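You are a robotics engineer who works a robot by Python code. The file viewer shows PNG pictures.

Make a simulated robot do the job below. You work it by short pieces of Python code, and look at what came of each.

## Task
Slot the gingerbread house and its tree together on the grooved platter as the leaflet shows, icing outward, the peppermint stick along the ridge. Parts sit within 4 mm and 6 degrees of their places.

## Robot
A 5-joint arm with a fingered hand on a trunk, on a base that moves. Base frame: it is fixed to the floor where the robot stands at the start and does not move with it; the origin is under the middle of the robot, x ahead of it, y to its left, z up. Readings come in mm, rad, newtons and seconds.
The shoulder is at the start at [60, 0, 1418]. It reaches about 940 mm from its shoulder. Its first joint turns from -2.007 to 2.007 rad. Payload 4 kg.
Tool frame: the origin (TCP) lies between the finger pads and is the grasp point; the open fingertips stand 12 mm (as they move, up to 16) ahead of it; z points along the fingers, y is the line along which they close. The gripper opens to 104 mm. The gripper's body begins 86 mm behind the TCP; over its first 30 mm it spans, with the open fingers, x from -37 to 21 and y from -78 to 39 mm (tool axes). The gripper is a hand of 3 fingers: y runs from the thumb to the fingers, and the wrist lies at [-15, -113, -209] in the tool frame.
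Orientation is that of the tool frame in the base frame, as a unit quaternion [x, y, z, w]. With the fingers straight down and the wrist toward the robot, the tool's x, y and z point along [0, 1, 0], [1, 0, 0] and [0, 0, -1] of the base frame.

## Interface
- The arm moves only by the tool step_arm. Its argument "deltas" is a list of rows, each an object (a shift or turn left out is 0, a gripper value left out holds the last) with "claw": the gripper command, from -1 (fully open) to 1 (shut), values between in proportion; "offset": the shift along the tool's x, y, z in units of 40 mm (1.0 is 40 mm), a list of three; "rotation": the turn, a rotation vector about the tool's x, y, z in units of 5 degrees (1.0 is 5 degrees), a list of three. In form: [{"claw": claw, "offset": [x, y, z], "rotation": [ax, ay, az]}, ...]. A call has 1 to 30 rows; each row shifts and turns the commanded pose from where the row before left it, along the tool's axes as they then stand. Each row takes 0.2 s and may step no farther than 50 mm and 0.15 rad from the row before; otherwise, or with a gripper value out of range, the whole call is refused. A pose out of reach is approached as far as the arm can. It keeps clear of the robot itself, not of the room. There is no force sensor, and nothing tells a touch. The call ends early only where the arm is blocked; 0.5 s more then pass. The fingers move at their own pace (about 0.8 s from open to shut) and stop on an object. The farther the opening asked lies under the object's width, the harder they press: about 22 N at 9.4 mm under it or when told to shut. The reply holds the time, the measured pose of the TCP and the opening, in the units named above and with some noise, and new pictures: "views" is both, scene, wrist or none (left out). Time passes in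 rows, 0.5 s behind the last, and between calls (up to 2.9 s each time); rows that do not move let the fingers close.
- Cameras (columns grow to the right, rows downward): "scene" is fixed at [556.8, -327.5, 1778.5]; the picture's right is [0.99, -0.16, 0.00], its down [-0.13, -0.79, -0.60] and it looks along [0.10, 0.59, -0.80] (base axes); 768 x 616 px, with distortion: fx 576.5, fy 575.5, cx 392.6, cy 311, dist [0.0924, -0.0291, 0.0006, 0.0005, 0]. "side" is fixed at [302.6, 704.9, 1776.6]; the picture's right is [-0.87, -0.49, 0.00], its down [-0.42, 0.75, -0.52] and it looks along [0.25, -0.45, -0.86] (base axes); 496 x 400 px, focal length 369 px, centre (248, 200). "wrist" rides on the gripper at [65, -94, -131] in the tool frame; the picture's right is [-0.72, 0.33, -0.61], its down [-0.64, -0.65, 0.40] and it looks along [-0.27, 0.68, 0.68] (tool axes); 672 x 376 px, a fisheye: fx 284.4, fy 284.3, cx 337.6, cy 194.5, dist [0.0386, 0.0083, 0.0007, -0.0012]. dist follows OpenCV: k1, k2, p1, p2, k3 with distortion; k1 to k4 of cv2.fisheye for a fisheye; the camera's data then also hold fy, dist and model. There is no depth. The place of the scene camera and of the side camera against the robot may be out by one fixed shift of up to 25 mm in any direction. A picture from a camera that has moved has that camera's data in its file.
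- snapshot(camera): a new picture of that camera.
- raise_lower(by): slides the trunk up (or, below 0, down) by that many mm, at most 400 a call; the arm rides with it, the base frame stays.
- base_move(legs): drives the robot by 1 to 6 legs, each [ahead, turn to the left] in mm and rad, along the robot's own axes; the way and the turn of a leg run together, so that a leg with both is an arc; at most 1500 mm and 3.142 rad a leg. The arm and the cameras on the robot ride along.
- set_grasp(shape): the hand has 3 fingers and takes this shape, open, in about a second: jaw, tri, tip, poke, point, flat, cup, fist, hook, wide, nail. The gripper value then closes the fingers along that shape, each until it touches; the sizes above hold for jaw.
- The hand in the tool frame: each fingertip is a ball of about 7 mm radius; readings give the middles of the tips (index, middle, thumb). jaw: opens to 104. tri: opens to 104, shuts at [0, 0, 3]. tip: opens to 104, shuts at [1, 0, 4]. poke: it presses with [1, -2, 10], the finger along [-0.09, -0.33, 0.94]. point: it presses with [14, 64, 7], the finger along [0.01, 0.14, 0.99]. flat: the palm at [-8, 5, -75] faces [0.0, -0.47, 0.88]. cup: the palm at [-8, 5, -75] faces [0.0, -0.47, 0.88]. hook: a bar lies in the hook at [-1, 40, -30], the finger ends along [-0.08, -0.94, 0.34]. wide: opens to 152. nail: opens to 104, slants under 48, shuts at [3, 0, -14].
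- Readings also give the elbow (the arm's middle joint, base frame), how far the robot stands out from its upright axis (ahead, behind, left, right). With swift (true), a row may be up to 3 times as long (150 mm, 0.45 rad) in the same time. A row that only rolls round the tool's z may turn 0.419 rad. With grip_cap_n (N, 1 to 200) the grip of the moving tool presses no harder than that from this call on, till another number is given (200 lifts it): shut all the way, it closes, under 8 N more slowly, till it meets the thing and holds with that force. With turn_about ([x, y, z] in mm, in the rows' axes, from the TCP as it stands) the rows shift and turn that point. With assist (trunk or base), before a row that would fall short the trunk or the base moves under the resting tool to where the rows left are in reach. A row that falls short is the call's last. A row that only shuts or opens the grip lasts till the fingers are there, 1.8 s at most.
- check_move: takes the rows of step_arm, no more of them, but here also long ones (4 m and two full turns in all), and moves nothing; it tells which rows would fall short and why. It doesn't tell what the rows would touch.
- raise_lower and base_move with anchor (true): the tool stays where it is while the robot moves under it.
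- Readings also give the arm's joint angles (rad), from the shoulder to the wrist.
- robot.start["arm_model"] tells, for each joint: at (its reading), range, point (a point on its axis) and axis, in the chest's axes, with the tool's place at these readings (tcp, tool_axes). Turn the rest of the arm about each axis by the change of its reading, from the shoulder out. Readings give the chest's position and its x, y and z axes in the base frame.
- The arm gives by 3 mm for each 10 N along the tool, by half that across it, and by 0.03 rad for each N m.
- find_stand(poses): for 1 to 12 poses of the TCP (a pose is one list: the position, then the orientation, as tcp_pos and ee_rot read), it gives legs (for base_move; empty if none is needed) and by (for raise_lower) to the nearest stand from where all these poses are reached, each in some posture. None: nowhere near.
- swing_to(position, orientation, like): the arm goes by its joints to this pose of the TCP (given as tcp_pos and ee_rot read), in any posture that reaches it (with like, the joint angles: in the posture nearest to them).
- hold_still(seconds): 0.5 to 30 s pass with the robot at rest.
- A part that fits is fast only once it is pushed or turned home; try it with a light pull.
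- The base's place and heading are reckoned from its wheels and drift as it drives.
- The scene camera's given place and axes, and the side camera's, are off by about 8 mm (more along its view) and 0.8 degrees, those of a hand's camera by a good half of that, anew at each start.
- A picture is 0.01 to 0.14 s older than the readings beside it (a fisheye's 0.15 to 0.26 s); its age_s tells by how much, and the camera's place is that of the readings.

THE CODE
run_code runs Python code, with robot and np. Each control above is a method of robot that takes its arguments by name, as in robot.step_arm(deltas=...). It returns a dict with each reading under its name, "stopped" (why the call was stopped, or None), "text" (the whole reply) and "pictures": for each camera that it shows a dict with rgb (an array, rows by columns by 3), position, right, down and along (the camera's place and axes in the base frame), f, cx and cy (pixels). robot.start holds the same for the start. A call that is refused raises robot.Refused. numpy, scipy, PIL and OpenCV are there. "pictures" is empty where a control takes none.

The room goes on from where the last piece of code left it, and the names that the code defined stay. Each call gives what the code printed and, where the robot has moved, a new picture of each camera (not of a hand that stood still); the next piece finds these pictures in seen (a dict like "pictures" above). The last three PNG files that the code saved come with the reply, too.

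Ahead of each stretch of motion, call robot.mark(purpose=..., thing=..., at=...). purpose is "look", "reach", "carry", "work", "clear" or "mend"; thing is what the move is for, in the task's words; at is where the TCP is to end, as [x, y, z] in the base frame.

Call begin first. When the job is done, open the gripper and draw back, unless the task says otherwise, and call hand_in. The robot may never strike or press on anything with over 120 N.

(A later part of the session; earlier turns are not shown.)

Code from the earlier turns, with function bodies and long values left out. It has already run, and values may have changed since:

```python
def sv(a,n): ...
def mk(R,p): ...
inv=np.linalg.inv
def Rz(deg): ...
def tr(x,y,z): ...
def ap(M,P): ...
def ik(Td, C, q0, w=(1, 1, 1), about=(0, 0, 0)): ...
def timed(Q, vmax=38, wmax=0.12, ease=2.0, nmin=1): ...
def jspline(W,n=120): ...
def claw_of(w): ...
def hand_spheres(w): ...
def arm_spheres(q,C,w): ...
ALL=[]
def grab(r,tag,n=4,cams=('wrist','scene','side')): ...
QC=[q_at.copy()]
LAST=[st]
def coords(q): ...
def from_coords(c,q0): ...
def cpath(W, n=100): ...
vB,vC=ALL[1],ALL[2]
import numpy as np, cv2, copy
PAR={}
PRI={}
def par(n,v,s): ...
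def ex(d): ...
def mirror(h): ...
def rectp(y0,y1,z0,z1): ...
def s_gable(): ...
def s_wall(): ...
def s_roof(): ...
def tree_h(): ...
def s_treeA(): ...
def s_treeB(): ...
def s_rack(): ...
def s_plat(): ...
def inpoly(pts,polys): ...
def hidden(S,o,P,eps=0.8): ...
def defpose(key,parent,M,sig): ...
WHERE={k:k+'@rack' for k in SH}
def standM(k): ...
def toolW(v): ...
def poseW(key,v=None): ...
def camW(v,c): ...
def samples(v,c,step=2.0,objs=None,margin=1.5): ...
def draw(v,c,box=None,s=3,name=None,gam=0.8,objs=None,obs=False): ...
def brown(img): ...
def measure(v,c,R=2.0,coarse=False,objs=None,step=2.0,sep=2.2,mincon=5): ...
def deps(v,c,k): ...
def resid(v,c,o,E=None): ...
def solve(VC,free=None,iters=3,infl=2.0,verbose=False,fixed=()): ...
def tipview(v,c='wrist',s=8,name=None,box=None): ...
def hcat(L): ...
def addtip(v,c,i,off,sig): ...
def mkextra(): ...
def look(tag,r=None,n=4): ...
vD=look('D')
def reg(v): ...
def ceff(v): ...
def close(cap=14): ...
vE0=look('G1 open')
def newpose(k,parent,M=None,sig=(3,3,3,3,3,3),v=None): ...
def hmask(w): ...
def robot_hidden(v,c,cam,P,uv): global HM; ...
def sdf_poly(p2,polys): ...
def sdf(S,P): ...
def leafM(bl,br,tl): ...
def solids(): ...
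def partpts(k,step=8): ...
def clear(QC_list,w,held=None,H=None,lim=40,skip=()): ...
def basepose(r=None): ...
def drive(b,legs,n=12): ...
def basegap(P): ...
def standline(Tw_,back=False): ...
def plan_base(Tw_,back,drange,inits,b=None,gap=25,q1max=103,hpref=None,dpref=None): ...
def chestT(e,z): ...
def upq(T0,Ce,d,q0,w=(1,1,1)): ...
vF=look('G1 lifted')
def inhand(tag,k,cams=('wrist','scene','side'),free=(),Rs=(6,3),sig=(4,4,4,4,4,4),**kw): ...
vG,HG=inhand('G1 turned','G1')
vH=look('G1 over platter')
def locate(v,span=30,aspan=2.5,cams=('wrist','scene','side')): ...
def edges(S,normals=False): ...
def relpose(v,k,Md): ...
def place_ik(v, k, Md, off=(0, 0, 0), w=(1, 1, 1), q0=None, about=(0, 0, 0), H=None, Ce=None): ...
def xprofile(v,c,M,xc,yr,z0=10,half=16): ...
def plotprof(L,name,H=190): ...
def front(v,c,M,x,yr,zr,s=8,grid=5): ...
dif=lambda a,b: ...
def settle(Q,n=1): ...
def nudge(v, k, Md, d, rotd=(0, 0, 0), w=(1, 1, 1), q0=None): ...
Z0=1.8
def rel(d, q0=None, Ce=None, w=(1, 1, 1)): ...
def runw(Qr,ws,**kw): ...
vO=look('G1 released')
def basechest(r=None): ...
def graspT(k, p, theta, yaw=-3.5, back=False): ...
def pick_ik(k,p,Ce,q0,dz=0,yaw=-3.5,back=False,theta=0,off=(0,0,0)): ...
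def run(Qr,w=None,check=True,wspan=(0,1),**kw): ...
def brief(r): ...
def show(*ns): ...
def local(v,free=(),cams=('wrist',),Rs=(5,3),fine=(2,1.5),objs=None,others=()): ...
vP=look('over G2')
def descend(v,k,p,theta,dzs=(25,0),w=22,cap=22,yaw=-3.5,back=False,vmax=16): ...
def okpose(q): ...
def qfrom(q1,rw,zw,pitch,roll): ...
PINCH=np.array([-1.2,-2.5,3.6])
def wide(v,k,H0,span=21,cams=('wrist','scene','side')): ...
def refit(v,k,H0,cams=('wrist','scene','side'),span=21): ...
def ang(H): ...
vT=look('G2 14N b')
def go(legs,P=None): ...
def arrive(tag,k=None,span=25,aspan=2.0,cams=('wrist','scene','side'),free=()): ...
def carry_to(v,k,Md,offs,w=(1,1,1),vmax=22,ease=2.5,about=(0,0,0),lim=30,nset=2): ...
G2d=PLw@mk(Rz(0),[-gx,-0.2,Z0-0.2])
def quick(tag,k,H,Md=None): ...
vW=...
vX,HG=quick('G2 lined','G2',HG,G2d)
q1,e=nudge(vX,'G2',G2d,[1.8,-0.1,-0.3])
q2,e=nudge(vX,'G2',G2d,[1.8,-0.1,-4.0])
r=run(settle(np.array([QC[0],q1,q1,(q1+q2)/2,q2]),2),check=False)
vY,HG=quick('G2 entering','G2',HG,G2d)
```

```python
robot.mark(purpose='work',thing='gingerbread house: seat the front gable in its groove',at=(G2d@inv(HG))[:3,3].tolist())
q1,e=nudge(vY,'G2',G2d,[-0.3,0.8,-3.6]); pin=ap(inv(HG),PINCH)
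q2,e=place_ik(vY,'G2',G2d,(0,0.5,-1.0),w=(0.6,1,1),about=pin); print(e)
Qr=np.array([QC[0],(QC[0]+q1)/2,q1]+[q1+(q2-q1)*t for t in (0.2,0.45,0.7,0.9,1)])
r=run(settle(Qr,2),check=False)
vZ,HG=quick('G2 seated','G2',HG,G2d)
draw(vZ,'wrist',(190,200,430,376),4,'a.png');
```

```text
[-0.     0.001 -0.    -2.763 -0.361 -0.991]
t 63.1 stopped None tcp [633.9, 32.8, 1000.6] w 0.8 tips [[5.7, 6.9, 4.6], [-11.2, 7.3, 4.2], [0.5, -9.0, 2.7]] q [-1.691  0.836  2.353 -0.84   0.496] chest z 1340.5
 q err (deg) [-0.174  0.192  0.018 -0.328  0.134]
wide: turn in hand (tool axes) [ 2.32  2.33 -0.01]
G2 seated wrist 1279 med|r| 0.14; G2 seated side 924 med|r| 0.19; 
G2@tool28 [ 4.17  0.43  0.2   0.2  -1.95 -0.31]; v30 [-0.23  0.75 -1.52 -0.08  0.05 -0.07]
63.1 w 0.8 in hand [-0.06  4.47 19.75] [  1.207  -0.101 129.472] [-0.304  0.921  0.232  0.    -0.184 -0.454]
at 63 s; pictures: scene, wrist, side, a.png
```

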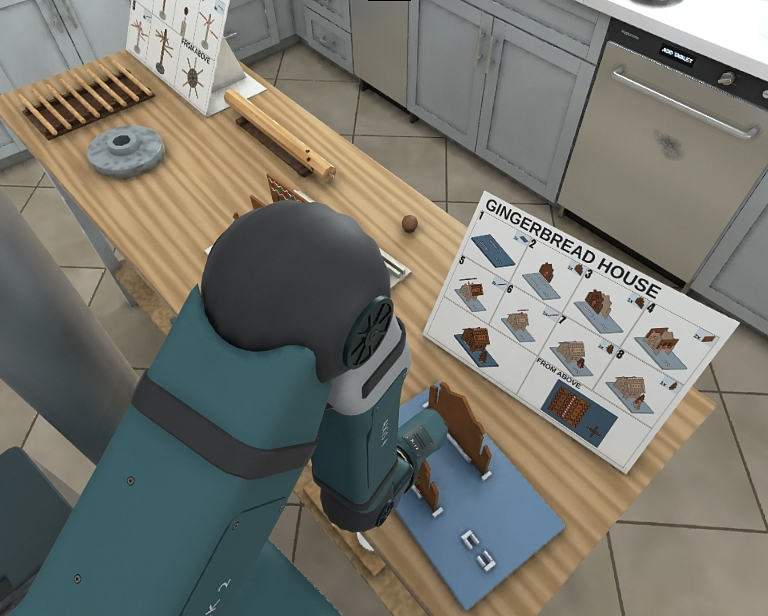

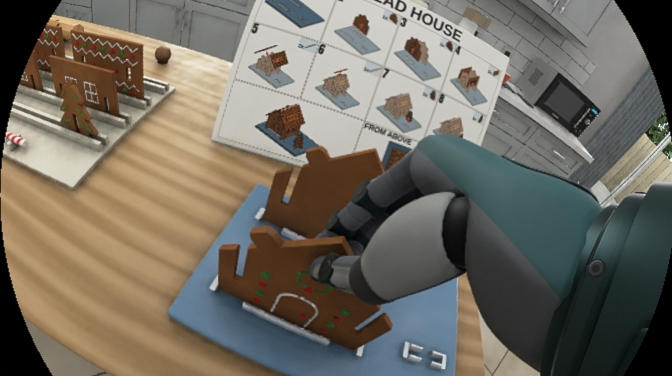

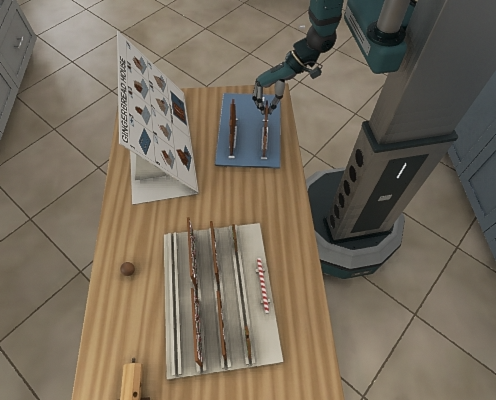

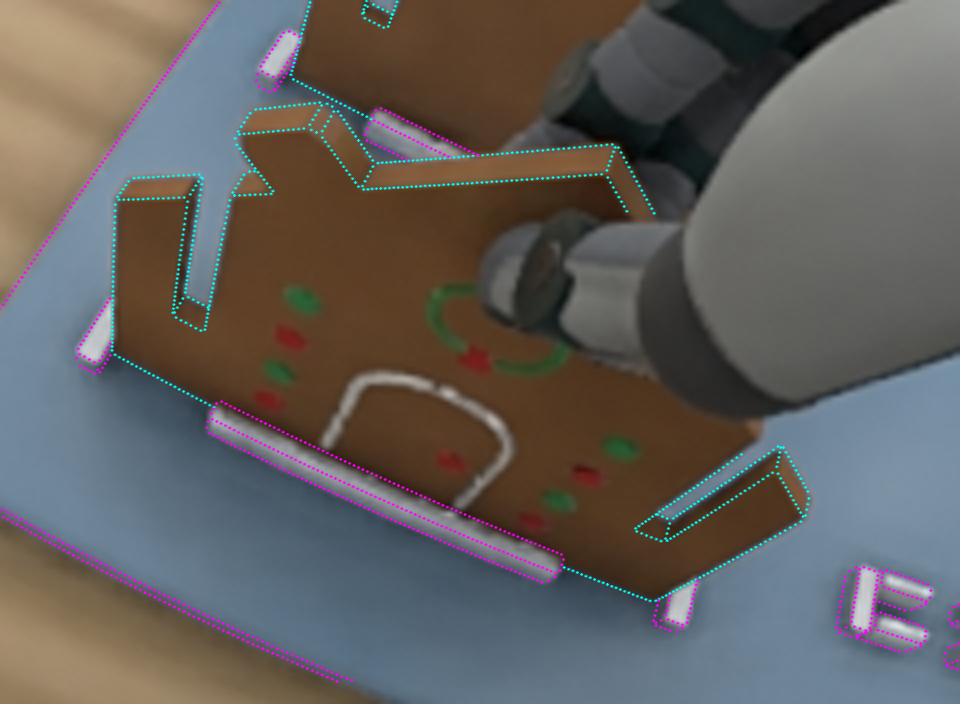

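```python
def release(v,k,Md,up=0.7,ws=(0,4,9,15,23,30),parent='plat',cams=('wrist','scene','side'),sig=(2,2,1,1,5,2),d=None):
    q1=rel([0,0,up] if d is None else d,Ce=ceff(v)); M=poseW(WHERE[k],v); r=runw([QC[0]]+[q1]*len(ws),ws)
    u=look(k+' released'); PAR['v%d'%u['id']][:]=PAR['v%d'%v['id']]; key=newpose(k,parent,M=M,v=u,sig=sig); local(u,free=[key],cams=cams,Rs=(5,3)); print('now',relpose(u,k,Md)); return u
robot.mark(purpose='clear',thing='gingerbread house: front gable',at=(toolW(vZ)[:3,3]+[0,0,70]).tolist())
vA1=release(vZ,'G2',G2d)
def inplat(k):
    M=inv(poseW('plat'))@poseW(WHERE[k]); return M
for k in('G1','G2'): print(k,[ap(inplat(k),[0,y,95]).round(2) for y in(-54.7,54.7)])
Tg=poseW(WHERE['W1'])@graspT('W1',[0,0,71],0,yaw=0)
legs,P=plan_base(Tg,False,(400,600),[[[-480,-.1]],[[-240,-.2],[-240,.2]]][1:],gap=30,q1max=95)
Cp=chestT(P[-1],1340); qh,e=pick_ik('W1',[0,0,71],Cp,[-1.6,1,1.7,0,0],dz=135,yaw=0); print(qh,e)
Ce=ceff(vA1); Qr=timed(cpath([QC[0],rel([0,0,40],Ce=Ce),rel([0,0,68],Ce=Ce),qh]),vmax=28,ease=2.5)
print(len(Qr),clear([(q,Ce) for q in Qr],30,lim=50),clear([(qh,chestT(e_,1340)) for e_ in P],30,lim=70))
```

```text
t 65.2 stopped None tcp [634.2, 32.7, 1000.3] w 28.0 tips [[5.6, 21.9, 4.2], [-11.4, 22.2, 5.0], [-0.4, -21.9, 3.1]] q [-1.691  0.836  2.353 -0.838  0.494] chest z 1340.5
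G2 released wrist 1231 med|r| 0.14; G2 released scene 207 med|r| 0.10; G2 released side 923 med|r| 0.18; 
G2@plat29 [0.   0.04 0.08 0.07 0.23 0.09]; v31 [-0.09  0.56 -1.52 -0.09  0.03 -0.05]
now [-0.299  0.963  0.311  0.071  0.047 -0.367]
G1 [array([50.19, 53.98, 96.51]), array([ 48.9 , -55.41,  96.57])]
G2 [array([-50.27, -54.05,  96.84]), array([-49.57,  55.34,  96.98])]
legs [[-593.784, 1.069], [179.696, 0.285]] end [-63.4   9.9  -5.3] az 4.0 wrist dist 600 wrist z 1152 lat -0.0 gap 18.0
[-0.164  1.005  1.277  0.21   0.   ] [ 0.    -0.     0.     0.     0.008 -0.   ]
JOINT LIMIT [2] [-1.688  0.485  1.277 -0.833  0.   ] [-0.164  1.005  2.625  0.21   0.494]
37 {'hand-G2': (11.1, 1, 22)} {'hand-G2': (60.0, 10, 11)}
at 65 s; pictures: scene, wrist, side
```

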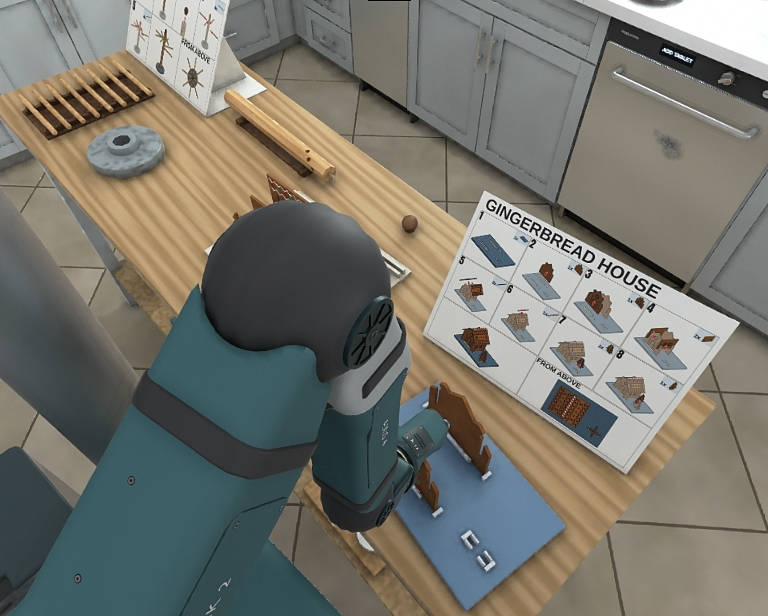

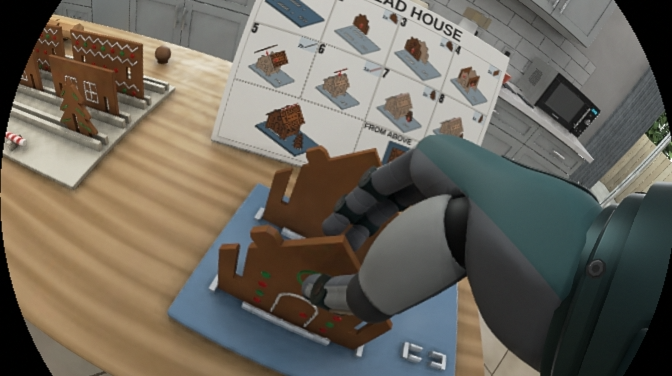

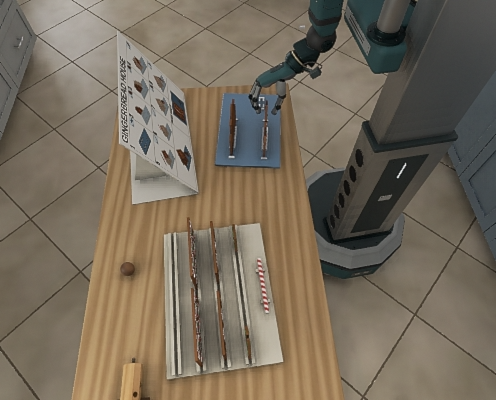

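```python
legs,P=plan_base(Tg,False,(400,620),[[[-440,0]]],gap=15,q1max=95,hpref=-86)
Cp=chestT(P[-1],1340); qh,e=pick_ik('W1',[0,0,71],Cp,[-1.6,1,1.7,0,0],dz=135,yaw=0); print(qh,e)
Qr=timed(cpath([QC[0],rel([0,0,40],Ce=Ce),rel([0,0,68],Ce=Ce),qh]),vmax=28,ease=2.5)
cl1=clear([(q,Ce) for q in Qr],30,lim=50); cl2=clear([(qh,chestT(e_,1340)) for e_ in P],30,lim=70); print(len(Qr),cl1,cl2)
assert min([x[0] for x in cl2.values()]+[99])>20 and cl1.get('hand-G1',(99,))[0]>20 and abs(legs[0,1])<0.2
r=run(Qr)
robot.mark(purpose='reach',thing='gingerbread house: first side wall',at=Tg[:3,3].tolist())
r=go(legs,P)
vB1=arrive('over W1'); print('tool in W1',(inv(poseW(WHERE['W1']))@toolW(vB1))[:3])
draw(vB1,'wrist',(100,160,480,376),3,'a.png');
```

```text
legs [[-467.448, -0.051]] end [ 63.   69.1 -85.9] az 4.0 wrist dist 529 wrist z 1152 lat -0.0 gap 18.0
[-1.569  0.836  1.627  0.029  0.   ] [-0.    -0.    -0.    -0.    -0.002  0.   ]
14 {'hand-G2': (11.1, 0, 22), 'hand-G1': (44.2, 8, 22)} {}
t 68.3 stopped None tcp [830.4, 114.2, 1076.4] w 28.2 tips [[5.6, 21.9, 4.2], [-11.4, 22.2, 5.0], [0.2, -23.2, 3.1]] q [-1.573  0.838  1.63   0.023  0.003] chest z 1340.5
 q err (deg) [-0.223  0.087  0.173 -0.344  0.155]
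t 70.9 stopped None tcp [545.5, 451.8, 1077.0] w 28.2 tips [[5.6, 21.9, 4.2], [-11.4, 22.2, 5.0], [0.2, -23.2, 3.1]] q [-1.571  0.838  1.632  0.021  0.003] chest z 1340.3
reckoned [ 62.233  70.759 -85.796] planned [ 62.993  69.107 -85.878]
located [ 4.  -6.5] 0.3
over W1 wrist 2027 med|r| 0.12; over W1 scene 1102 med|r| 0.09; over W1 side 856 med|r| 0.17; 
stand3 [ 4.23 -1.95 -1.08]; v32 [-0.01 -0.01  1.05 -0.08 -0.02 -0.  ]
base [ 62.838  59.338 -85.541]
tool in W1 [[ -0.007   1.      0.004   1.268]
 [  1.      0.007  -0.     -0.871]
 [ -0.      0.004  -1.    208.022]]
at 71 s; pictures: scene, wrist, side, a.png
```

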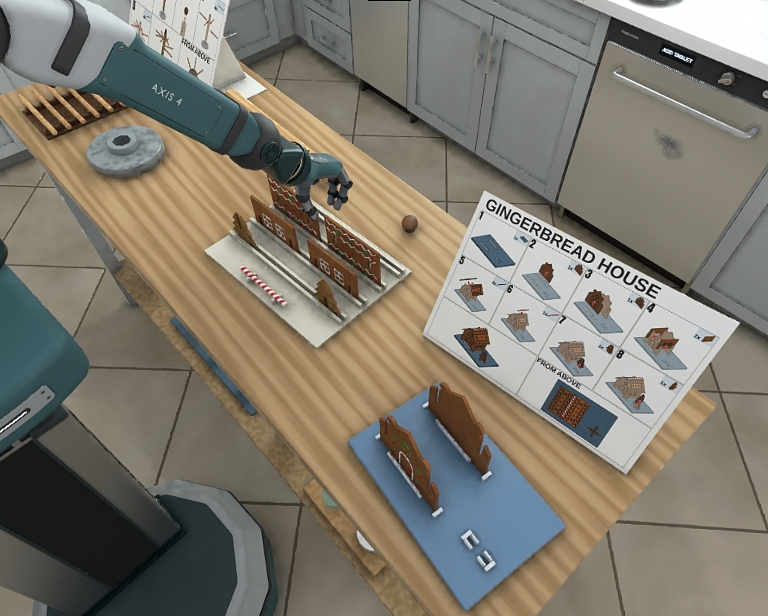

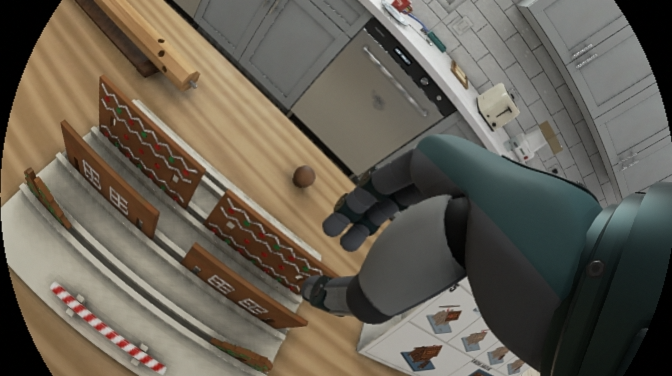

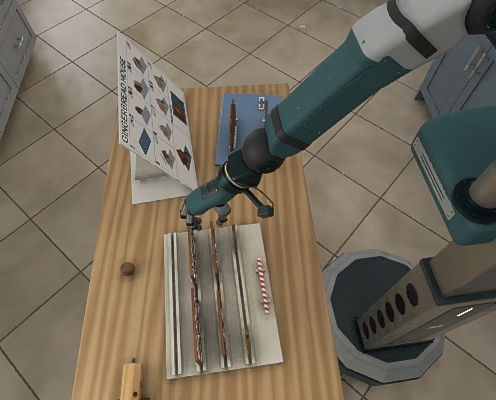

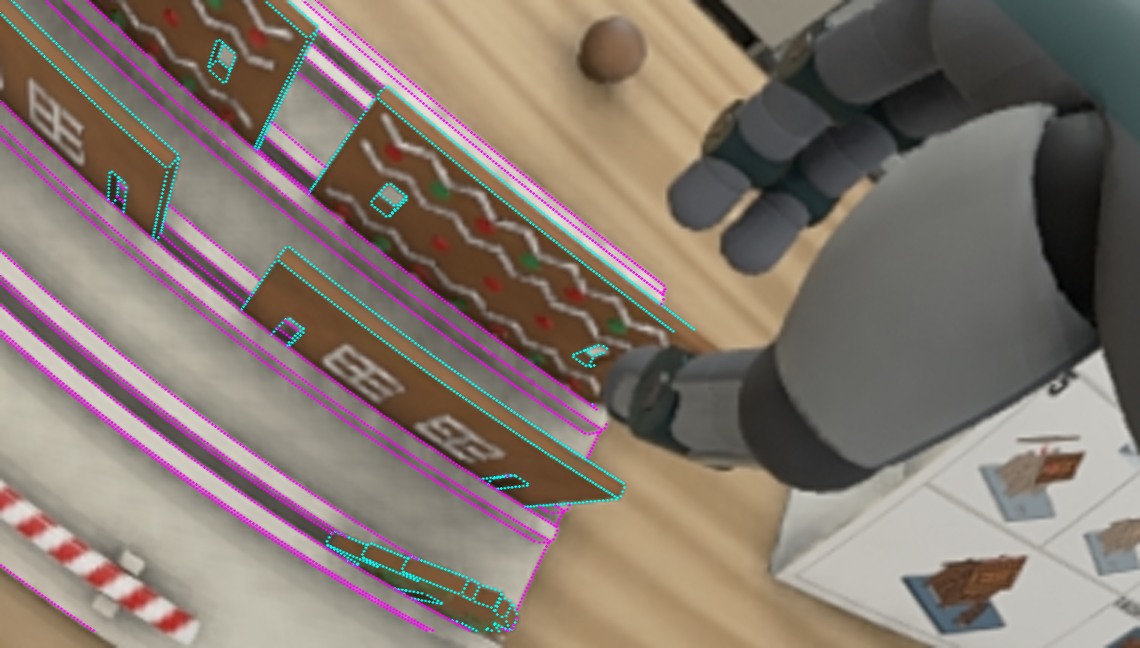

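```python
pW=[0,0,70]
Qr=descend(vB1,'W1',pW,0,dzs=(45,0),w=20,yaw=-1.5,vmax=24); r=run(settle(Qr,1),w=20,wspan=(0,0.6))
vC1=look('W1 open'); local(vC1,Rs=(4,3)); print('tool in W1',(inv(poseW(WHERE['W1']))@toolW(vC1))[:3,3])
pos=(inv(poseW(WHERE['W1']))@toolW(vC1))[:3,3]; assert abs(pos[0]-2.5)<3 and abs(pos[2]-73.6)<3
r=close(11)
vD1=look('W1 shut'); PAR['v%d'%vD1['id']][:]=PAR['v%d'%vC1['id']]; key=newpose('W1','rack',v=vD1); local(vD1,free=[key],Rs=(5,3))
HW=inv(toolW(vD1))@poseW(key); print('in hand',ang(HW),inv(HW)[:3,3])
tipview(vD1,name='a.png',box=(150,140,450,376),s=3.5);
```

```text
resid [ 0.    -0.     0.     0.     1.442 -0.   ] {'hand-W1': (4.6, 7, 22), 'hand-R1': (7.5, 8, 6)}
t 73.1 stopped None tcp [545.0, 453.8, 942.2] w 20.2 tips [[6.1, 17.3, 3.4], [-10.4, 17.4, 3.1], [-0.1, -17.8, 2.8]] q [-1.573  1.148  1.491 -0.145  0.042] chest z 1339.3
 q err (deg) [-0.18  -0.131  0.391 -0.388 -0.018]
W1 open wrist 2134 med|r| 0.16; 
v33 [ 3.38 -0.96 -1.82 -0.16  0.1   0.16]
tool in W1 [ 0.874  3.624 75.165]
t 74.5 stopped None tcp [544.8, 453.8, 942.1] w 2.0 tips [[5.8, 7.4, 3.7], [-10.4, 10.2, 3.8], [-0.2, -7.1, 3.4]] q [-1.573  1.15   1.491 -0.145  0.04 ] chest z 1339.2
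W1 shut wrist 2153 med|r| 0.14; 
W1@rack30 [-0.44  0.19  0.03  0.06  1.57 -0.22]; v34 [ 3.5  -0.54 -1.58 -0.11  0.05  0.17]
in hand [1.14 1.48 1.33] [-0.475  3.61  74.799]
at 75 s; pictures: scene, wrist, side, a.png
```

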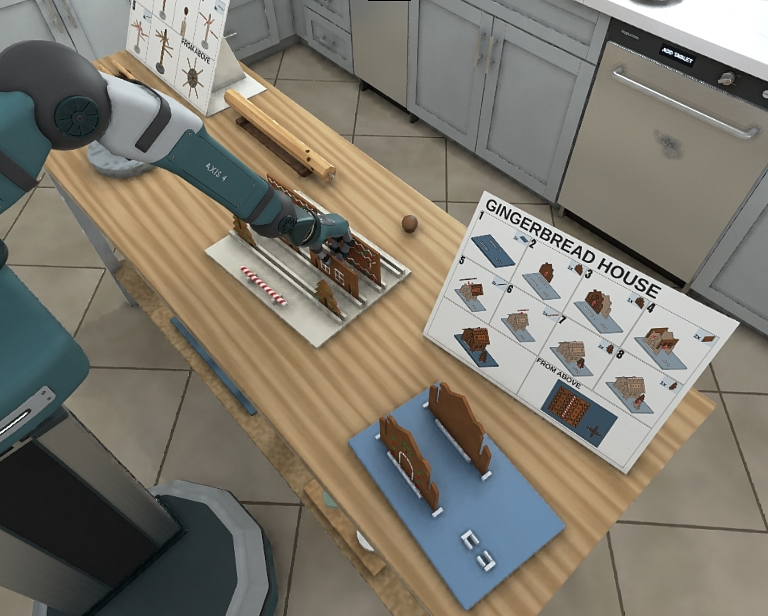

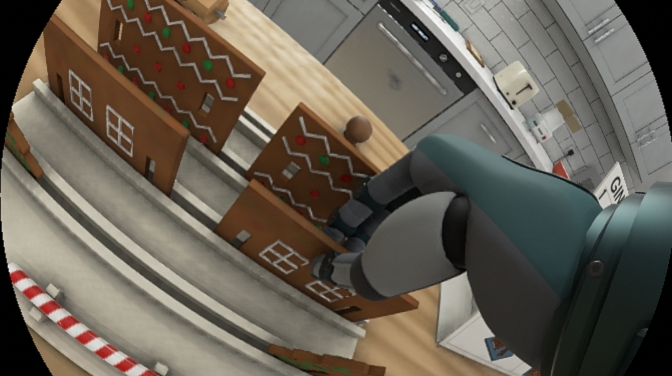

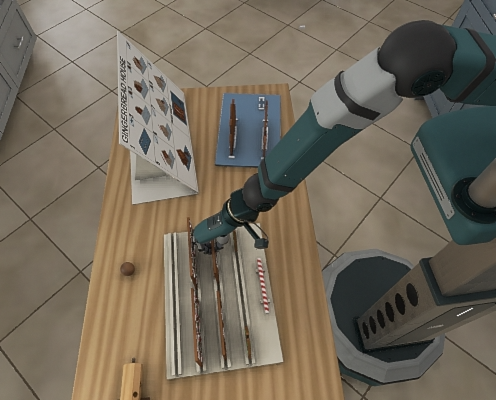

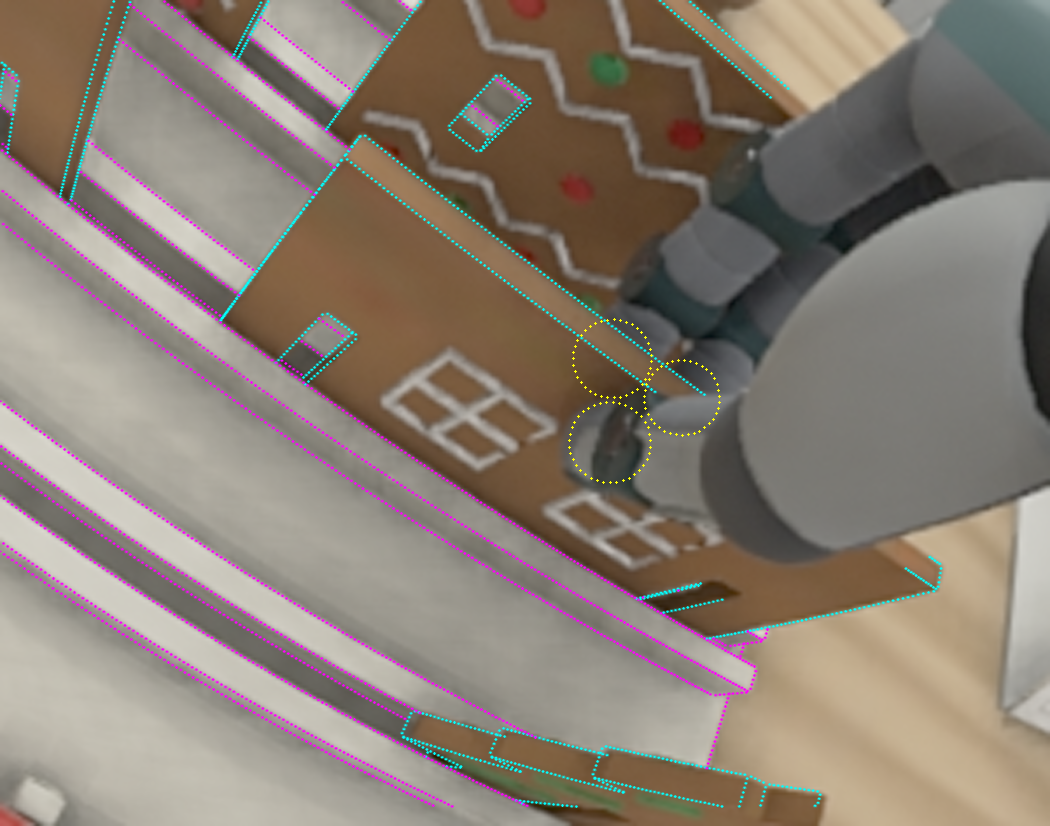

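```python
PAR['v%d'%vC1['id']][:]*=1
VC=[(ALL[0],'wrist'),(vB,'wrist'),(vC,'wrist'),(ALL[0],'scene'),(ALL[0],'side'),(vD,'wrist'),(vE0,'wrist'),(vF,'wrist'),(vG,'wrist'),(vG,'scene'),(vH,'wrist'),(vH,'scene'),(vH,'side'),(vO,'wrist'),(vP,'wrist'),(vT,'wrist'),(vA1,'wrist'),(vA1,'side'),(vB1,'wrist'),(vB1,'scene'),(vC1,'wrist')]
PRI['v%d'%vB1['id']][1][:3]=4
solve(VC,iters=2); show('wall','roof','gable','thick','slot','mount','groove','stand3'); local(vD1,free=[key],Rs=())
HW=inv(toolW(vD1))@poseW(key); PLw=poseW('plat'); gx=PAR['groove'][0]
def walltarget(side):   # side -1: right (toward the tree), +1: left
    pts=[]
    for k in('G2','G1'):
        c=[ap(inplat(k),[0,y,60]) for y in(-PAR['gable'][3],PAR['gable'][3])]; pts.append(max(c,key=lambda p:p[1]*side))
    m=(pts[0]+pts[1])/2; d_=pts[1]-pts[0]; a=np.degrees(np.arctan2(d_[1],d_[0])); print('slots',np.round(pts,2),'span',np.linalg.norm(d_).round(2))
    return poseW('plat')@mk(Rz(a-90*side),[m[0],m[1],Z0])
W1d=walltarget(-1); Tp=W1d@inv(HW)
legs,P=plan_base(Tp,False,(420,520),[[[620,-.05],[600,1.55]]],gap=45,q1max=95,dpref=450)
Cp=chestT(P[-1],1339); qcarry,e=ik(tr(0,0,185)@W1d@tr(-20,0,0)@inv(HW),Cp,QC[0]); print(qcarry,e)
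Ce=ceff(vD1); newpose('W1','tool',v=vD1,sig=(4,4,4,4,4,4))
Qr=timed(cpath([QC[0],rel([0,0,30],Ce=Ce),rel([0,0,80],Ce=Ce),rel([0,0,125],Ce=Ce),qcarry]),vmax=28,ease=2.5)
cl1=clear([(q,Ce) for q in Qr[3:]],3,'W1',HW,lim=40); cl2=clear([(qcarry,chestT(e_,1339)) for e_ in drive(basepose(),legs,30)],3,'W1',HW,lim=80); print(len(Qr),cl1,cl2)
```

```text
wall [68.4  84.39 49.76 41.92]; roof [ 75.41 105.36  49.77   4.43  41.69  64.77]; gable [ 73.45 149.48  75.84  54.85  39.33  43.04  61.66  13.78]; thick [5.63]; slot [3.92]; mount [ 1.64 -3.77  0.92 -0.17  0.02  0.46]; groove [49.78  3.7   5.   10.3  45.   74.62  5.93  8.83  7.67]; stand3 [ 1.04  1.17 -1.18]
W1 shut wrist 1916 med|r| 0.13; 
W1@rack30 [ 0.82  0.79 -1.43  0.31  1.62 -0.09]; v34 [ 2.83  0.18 -1.38 -0.1  -0.02  0.14]
slots [[-50.31 -54.14  61.97]
 [ 49.03 -55.58  61.7 ]] span 99.35
legs [[598.74, -0.105], [629.866, 1.557]] end [ 462.9 -950.6   -2.4] az 82.6 wrist dist 452 wrist z 1154 lat 0.0 gap 45.0
[-1.484  0.529  2.023 -0.083  0.029] [-0.     0.     0.    -0.    -0.001  0.   ]
13 {'hand-R1': (37.2, 0, 1), 'part-rack': (31.6, 0)} {'part-G1': (35.8, 18), 'part-G2': (64.9, 60)}
at 75 s; pictures: none, as the robot has not moved
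```

```python
robot.mark(purpose='carry',thing='gingerbread house: first side wall',at=Tp[:3,3].tolist())
r=run(settle(Qr,2))
vE1=look('W1 lifted'); PAR['v%d'%vE1['id']][:]=0; locate(vE1,5,0,('wrist',)); HW=refit(vE1,'W1',HW,span=12); print(ang(HW))
sv(hcat([draw(vE1,'wrist',(190,160,440,376),3),draw(vE1,'scene',['W1'],6)]),'a.png')
```

```text
t 77.4 stopped None tcp [501.7, 357.8, 1134.1] w 2.0 tips [[4.8, 9.7, 3.7], [-11.9, 10.2, 3.1], [-0.2, -7.1, 3.4]] q [-1.487  0.527  2.03  -0.091  0.03 ] chest z 1339.3
 q err (deg) [-0.186 -0.121  0.402 -0.481  0.041]
located [0.  1.5] -0.2
wide: turn in hand (tool axes) [2.99 1.66 0.99]
W1 lifted wrist 1555 med|r| 0.11; W1 lifted scene 1023 med|r| 0.09; W1 lifted side 918 med|r| 0.17; 
W1@tool32 [ 2.96 -1.06  2.51 -2.42 -3.37 -0.58]; v35 [-0.2  -0.22 -0.24 -0.04  0.02 -0.06]
tool in W1 [[-0.001  1.     0.02  -0.823]
 [ 1.     0.     0.03   3.832]
 [ 0.03   0.02  -0.999 74.596]]
[-0.05  1.12  1.74]
at 77 s; pictures: scene, wrist, side, a.png
```

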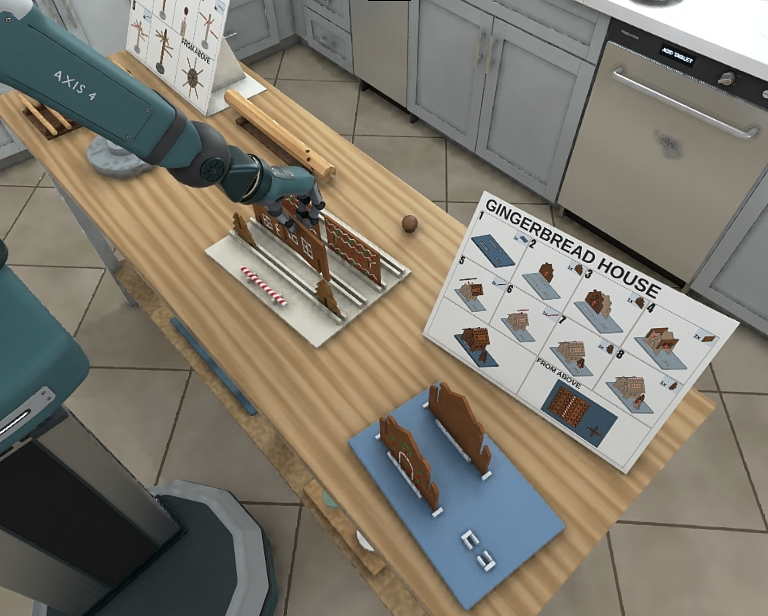

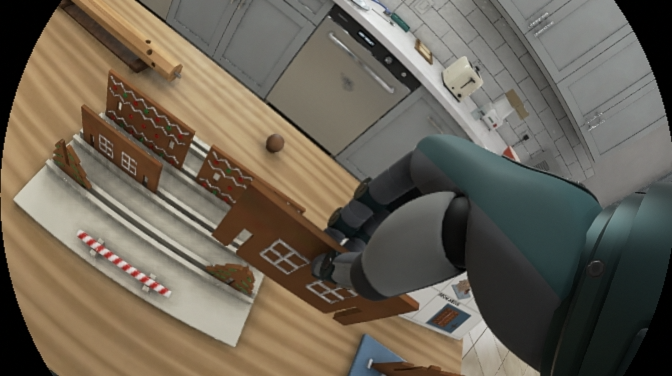

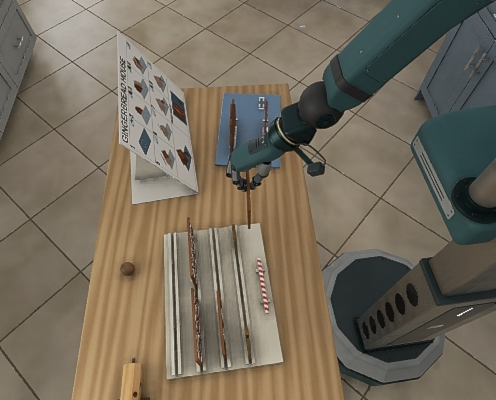

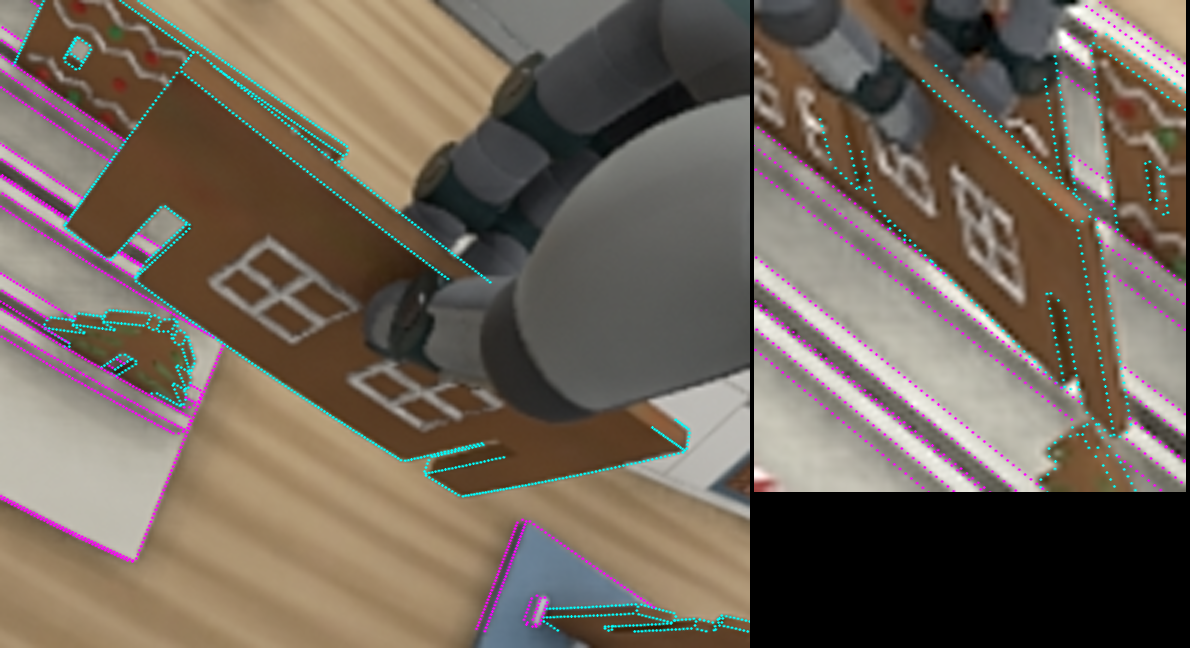

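```python
Tp=W1d@inv(HW); legs,P=plan_base(Tp,False,(420,520),[legs],gap=45,q1max=95,dpref=450)
cl2=clear([(QC[0],chestT(e_,1339)) for e_ in drive(basepose(),legs,30)],3,'W1',HW,lim=80); print(cl2); assert min(x[0] for x in cl2.values())>25
r=go(legs,P)
vF1,HW=arrive('W1 over house','W1',span=40,aspan=3); print('now',relpose(vF1,'W1',W1d)); print(place_ik(vF1,'W1',W1d,(0,0,60)))
draw(vF1,'wrist',(60,120,460,376),3,'a.png');
```

```text
legs [[595.664, -0.107], [663.441, 1.613]] end [ 489.2 -953.7    0.5] az 84.9 wrist dist 452 wrist z 1153 lat 0.0 gap 45.0
{'part-G1': (36.9, 19), 'part-G2': (66.2, 60)}
t 85.3 stopped None tcp [728.3, -22.2, 1133.6] w 2.0 tips [[4.8, 9.7, 3.7], [-11.1, 8.9, 3.3], [-0.2, -7.1, 3.4]] q [-1.487  0.529  2.028 -0.091  0.03 ] chest z 1340.4
{'cut short': 'leg 2'}
reckoned [ 485.113 -971.267   -1.684] planned [ 489.185 -953.66     0.495]
located [-11.   -4.5] 0.5
W1 over house wrist 850 med|r| 0.15; W1 over house scene 1152 med|r| 0.09; W1 over house side 986 med|r| 0.17; 
W1@tool33 [ 0.34  0.02 -0.07  0.14  0.02  0.39]; stand4 [-25.89 -11.92   0.11]; v36 [ 0.01 -0.    0.05  0.   -0.07 -0.  ]
base [ 479.373 -960.323   -0.186]
in hand [0.35 1.15 1.6 ] [-1.156  3.996 74.656]
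now [-26.204   7.322 187.046  -0.749  -0.596   1.364]
(array([-1.468,  0.886,  1.853, -0.26 ,  0.043]), array([-0.   ,  0.   , -0.   , -0.259, -0.007, -0.174]))
at 85 s; pictures: scene, wrist, side, a.png
```

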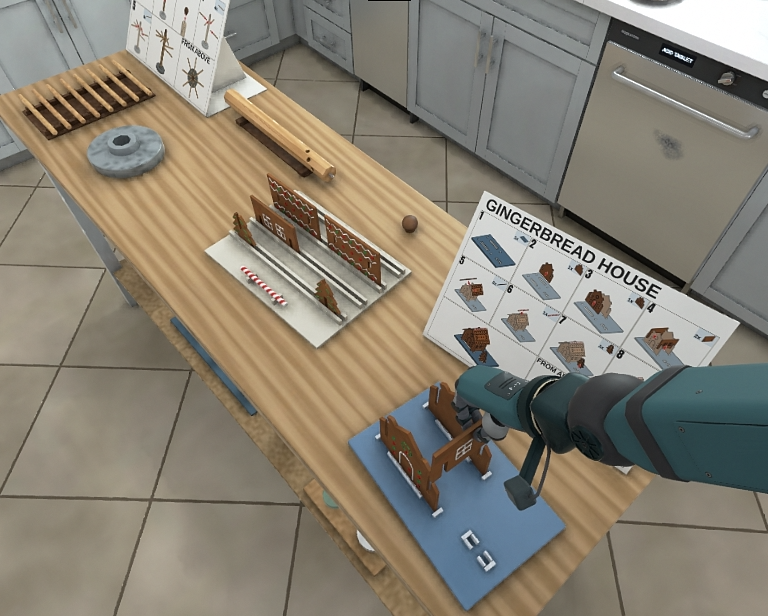

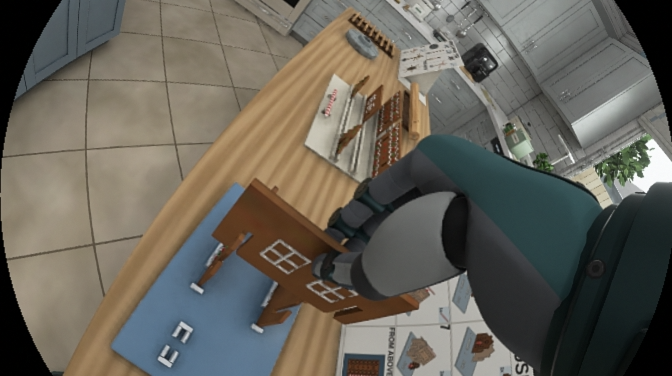

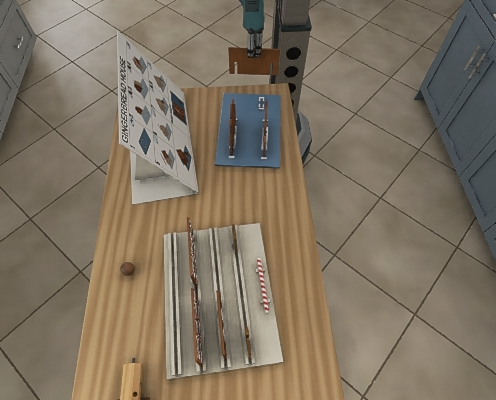

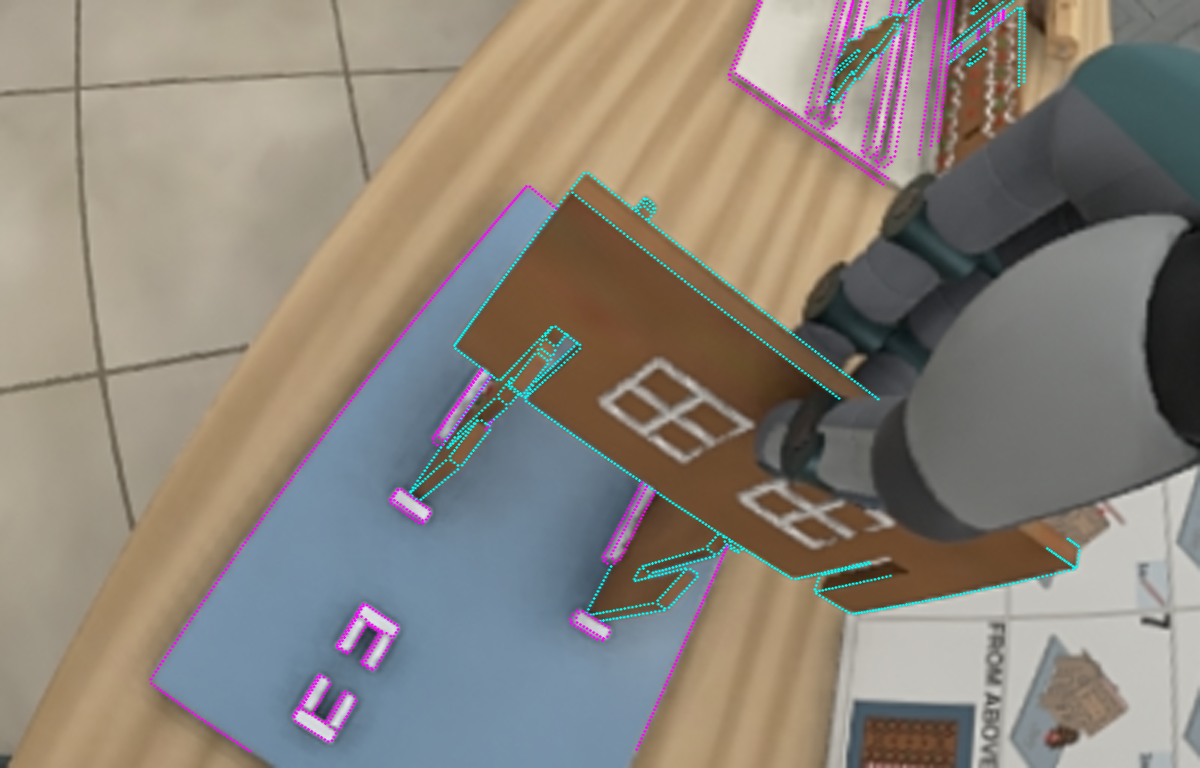

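```python
print([l for l in r['text'].split('\n') if 'short' in l or 'bump' in l])
r=run(carry_to(vF1,'W1',W1d,[(-8,0,135),(-4.5,0,98)],w=(1,1,1.5)))
def quick(tag,k,H,Md=None,free=(),cams=('wrist','scene','side'),span=0):
    v=grab(LAST[0],tag,4); reg(v); u=ALL[-2]
    if u['stand']==v['stand']: PAR['v%d'%v['id']][:]=0.6*PAR['v%d'%u['id']]; PRI['v%d'%v['id']][1][:]=[2,2,2,.15,.15,.15]
    if span: H=wide(v,k,H,span,('wrist',))
    key=newpose(k,'tool',M=toolW(v)@H,v=v,sig=(4,4,4,4,4,4)); F=[key]+[newpose(j,'plat',v=v,sig=(.5,.5,.3,.3,.7,.4)) for j in free]
    local(v,free=F,cams=cams,Rs=(5,3))
    H=inv(toolW(v))@poseW(key,v); print('w',v['r']['grip_width'],'in hand',ang(H),inv(H)[:3,3],'' if Md is None else relpose(v,k,Md)); return v,H
vG1,HW=quick('W1 at slots','W1',HW,W1d,free=('G1','G2')); W1d=walltarget(-1); print(relpose(vG1,'W1',W1d))
sv(hcat([draw(vG1,'wrist',(170,170,430,376),4),draw(vG1,'scene',(370,375,510,520),5.5)]),'a.png')
```

```text
['cut short: leg 2']
resid [-0.314 -0.008 -0.093] {'part-G1': (4.5, 7), 'part-G2': (4.3, 7)}
t 87.1 stopped None tcp [724.9, 0.3, 1045.4] w 1.8 tips [[5.9, 8.4, 3.1], [-10.8, 10.2, 4.0], [-0.2, -7.1, 3.4]] q [-1.473  0.784  1.909 -0.215  0.042] chest z 1340.4
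 q err (deg) [-0.273  0.048  0.328 -0.462  0.004]
W1 at slots wrist 1006 med|r| 0.16; W1 at slots scene 1124 med|r| 0.08; W1 at slots side 946 med|r| 0.18; 
G1@plat35 [-0.14  0.05 -0.   -0.06 -0.05  0.05]; G2@plat36 [ 0.23  0.01 -0.05 -0.01  0.04 -0.  ]; W1@tool34 [-0.58  0.28 -0.2   0.09  0.51  2.19]; v37 [-0.3   0.11 -0.9  -0.09 -0.07 -0.11]
w 1.8 in hand [2.52 1.72 1.45] [-1.107  3.863 74.84 ] [-5.569  1.183 97.289 -0.228  0.529  2.247]
slots [[-50.04 -54.12  61.93]
 [ 49.27 -55.69  61.64]] span 99.32
[-5.528  1.427 97.289 -0.228  0.528  2.326]
at 87 s; pictures: scene, wrist, side, a.png
```

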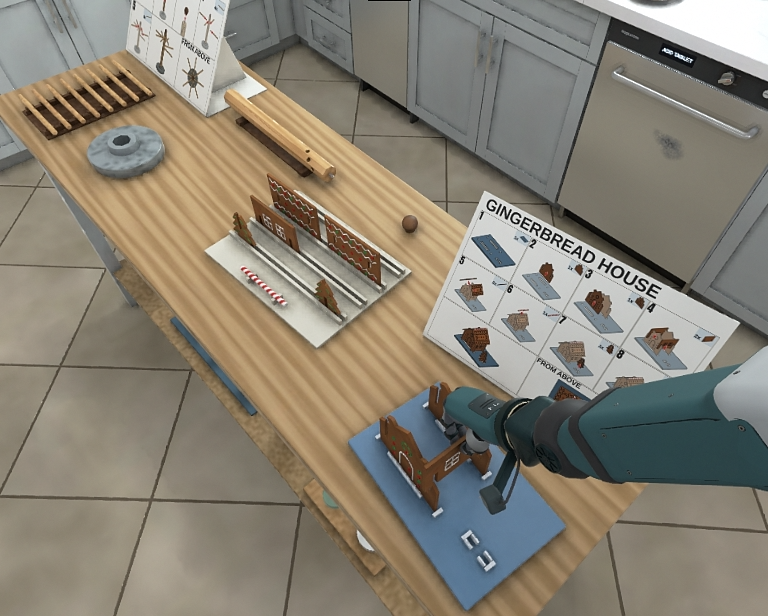

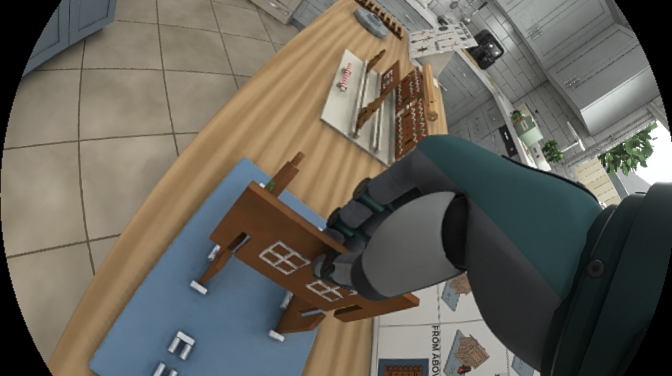

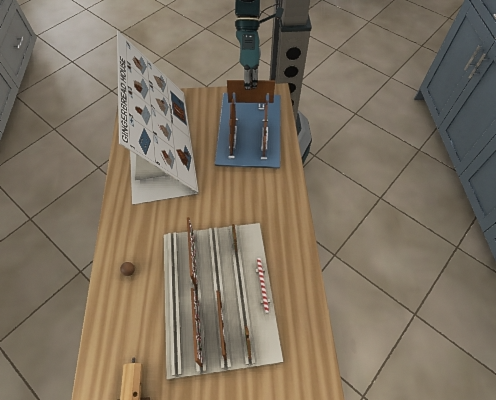

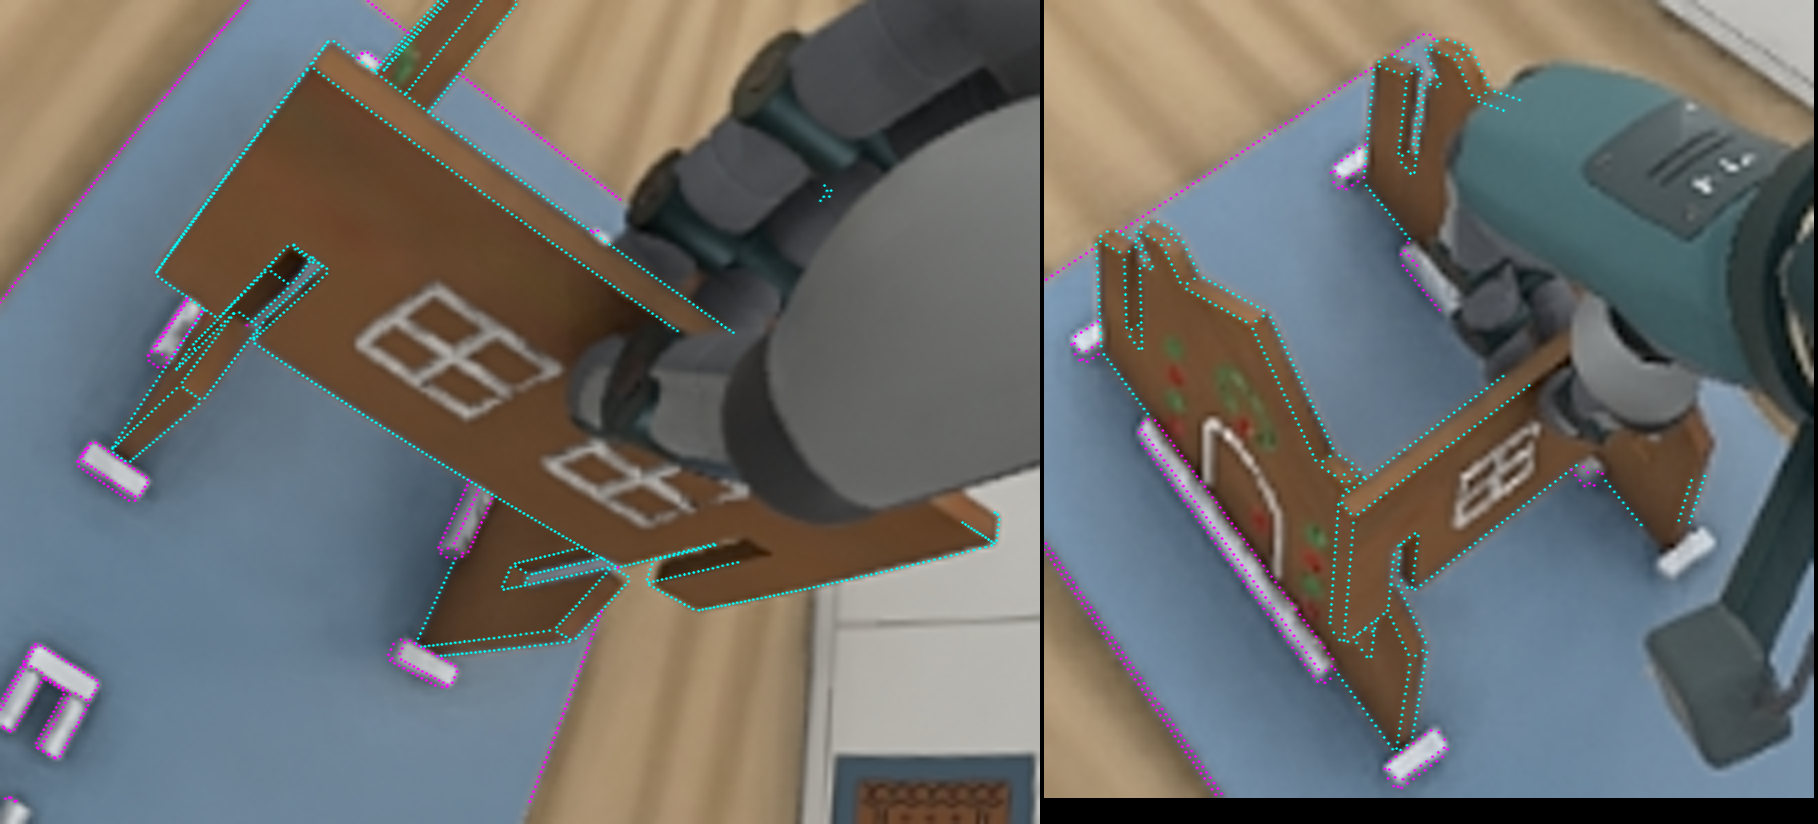

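```python
wt=(1,1,1.1)
qa,e=place_ik(vG1,'W1',W1d,(-3.5,0,95.5),wt,about=(0,0,10)); print(e)
r=run(settle(np.array([QC[0],(QC[0]+qa)/2,qa]),2),check=False)
vH1,HW=quick('W1 lined','W1',HW,W1d)
```

```text
[ 0.    -0.001  0.     0.915  0.024  0.52 ]
t 88.0 stopped None tcp [726.8, 3.6, 1042.4] w 2.3 tips [[5.9, 8.4, 3.1], [-11.6, 8.8, 2.9], [-0.2, -7.1, 3.4]] q [-1.466  0.791  1.909 -0.232  0.07 ] chest z 1340.4
 q err (deg) [-0.257  0.085  0.255 -0.49  -0.211]
W1 lined wrist 1028 med|r| 0.14; W1 lined scene 1127 med|r| 0.08; W1 lined side 949 med|r| 0.17; 
W1@tool37 [ 0.02 -0.2  -0.24 -0.33  0.17 -0.48]; v38 [ 0.71 -0.43 -0.34 -0.02 -0.05 -0.14]
w 2.3 in hand [2.03 1.88 1.8 ] [-1.374  3.61  75.096] [-3.192  0.376 95.544  0.486  0.136  0.214]
at 88 s; pictures: scene, wrist, side
```

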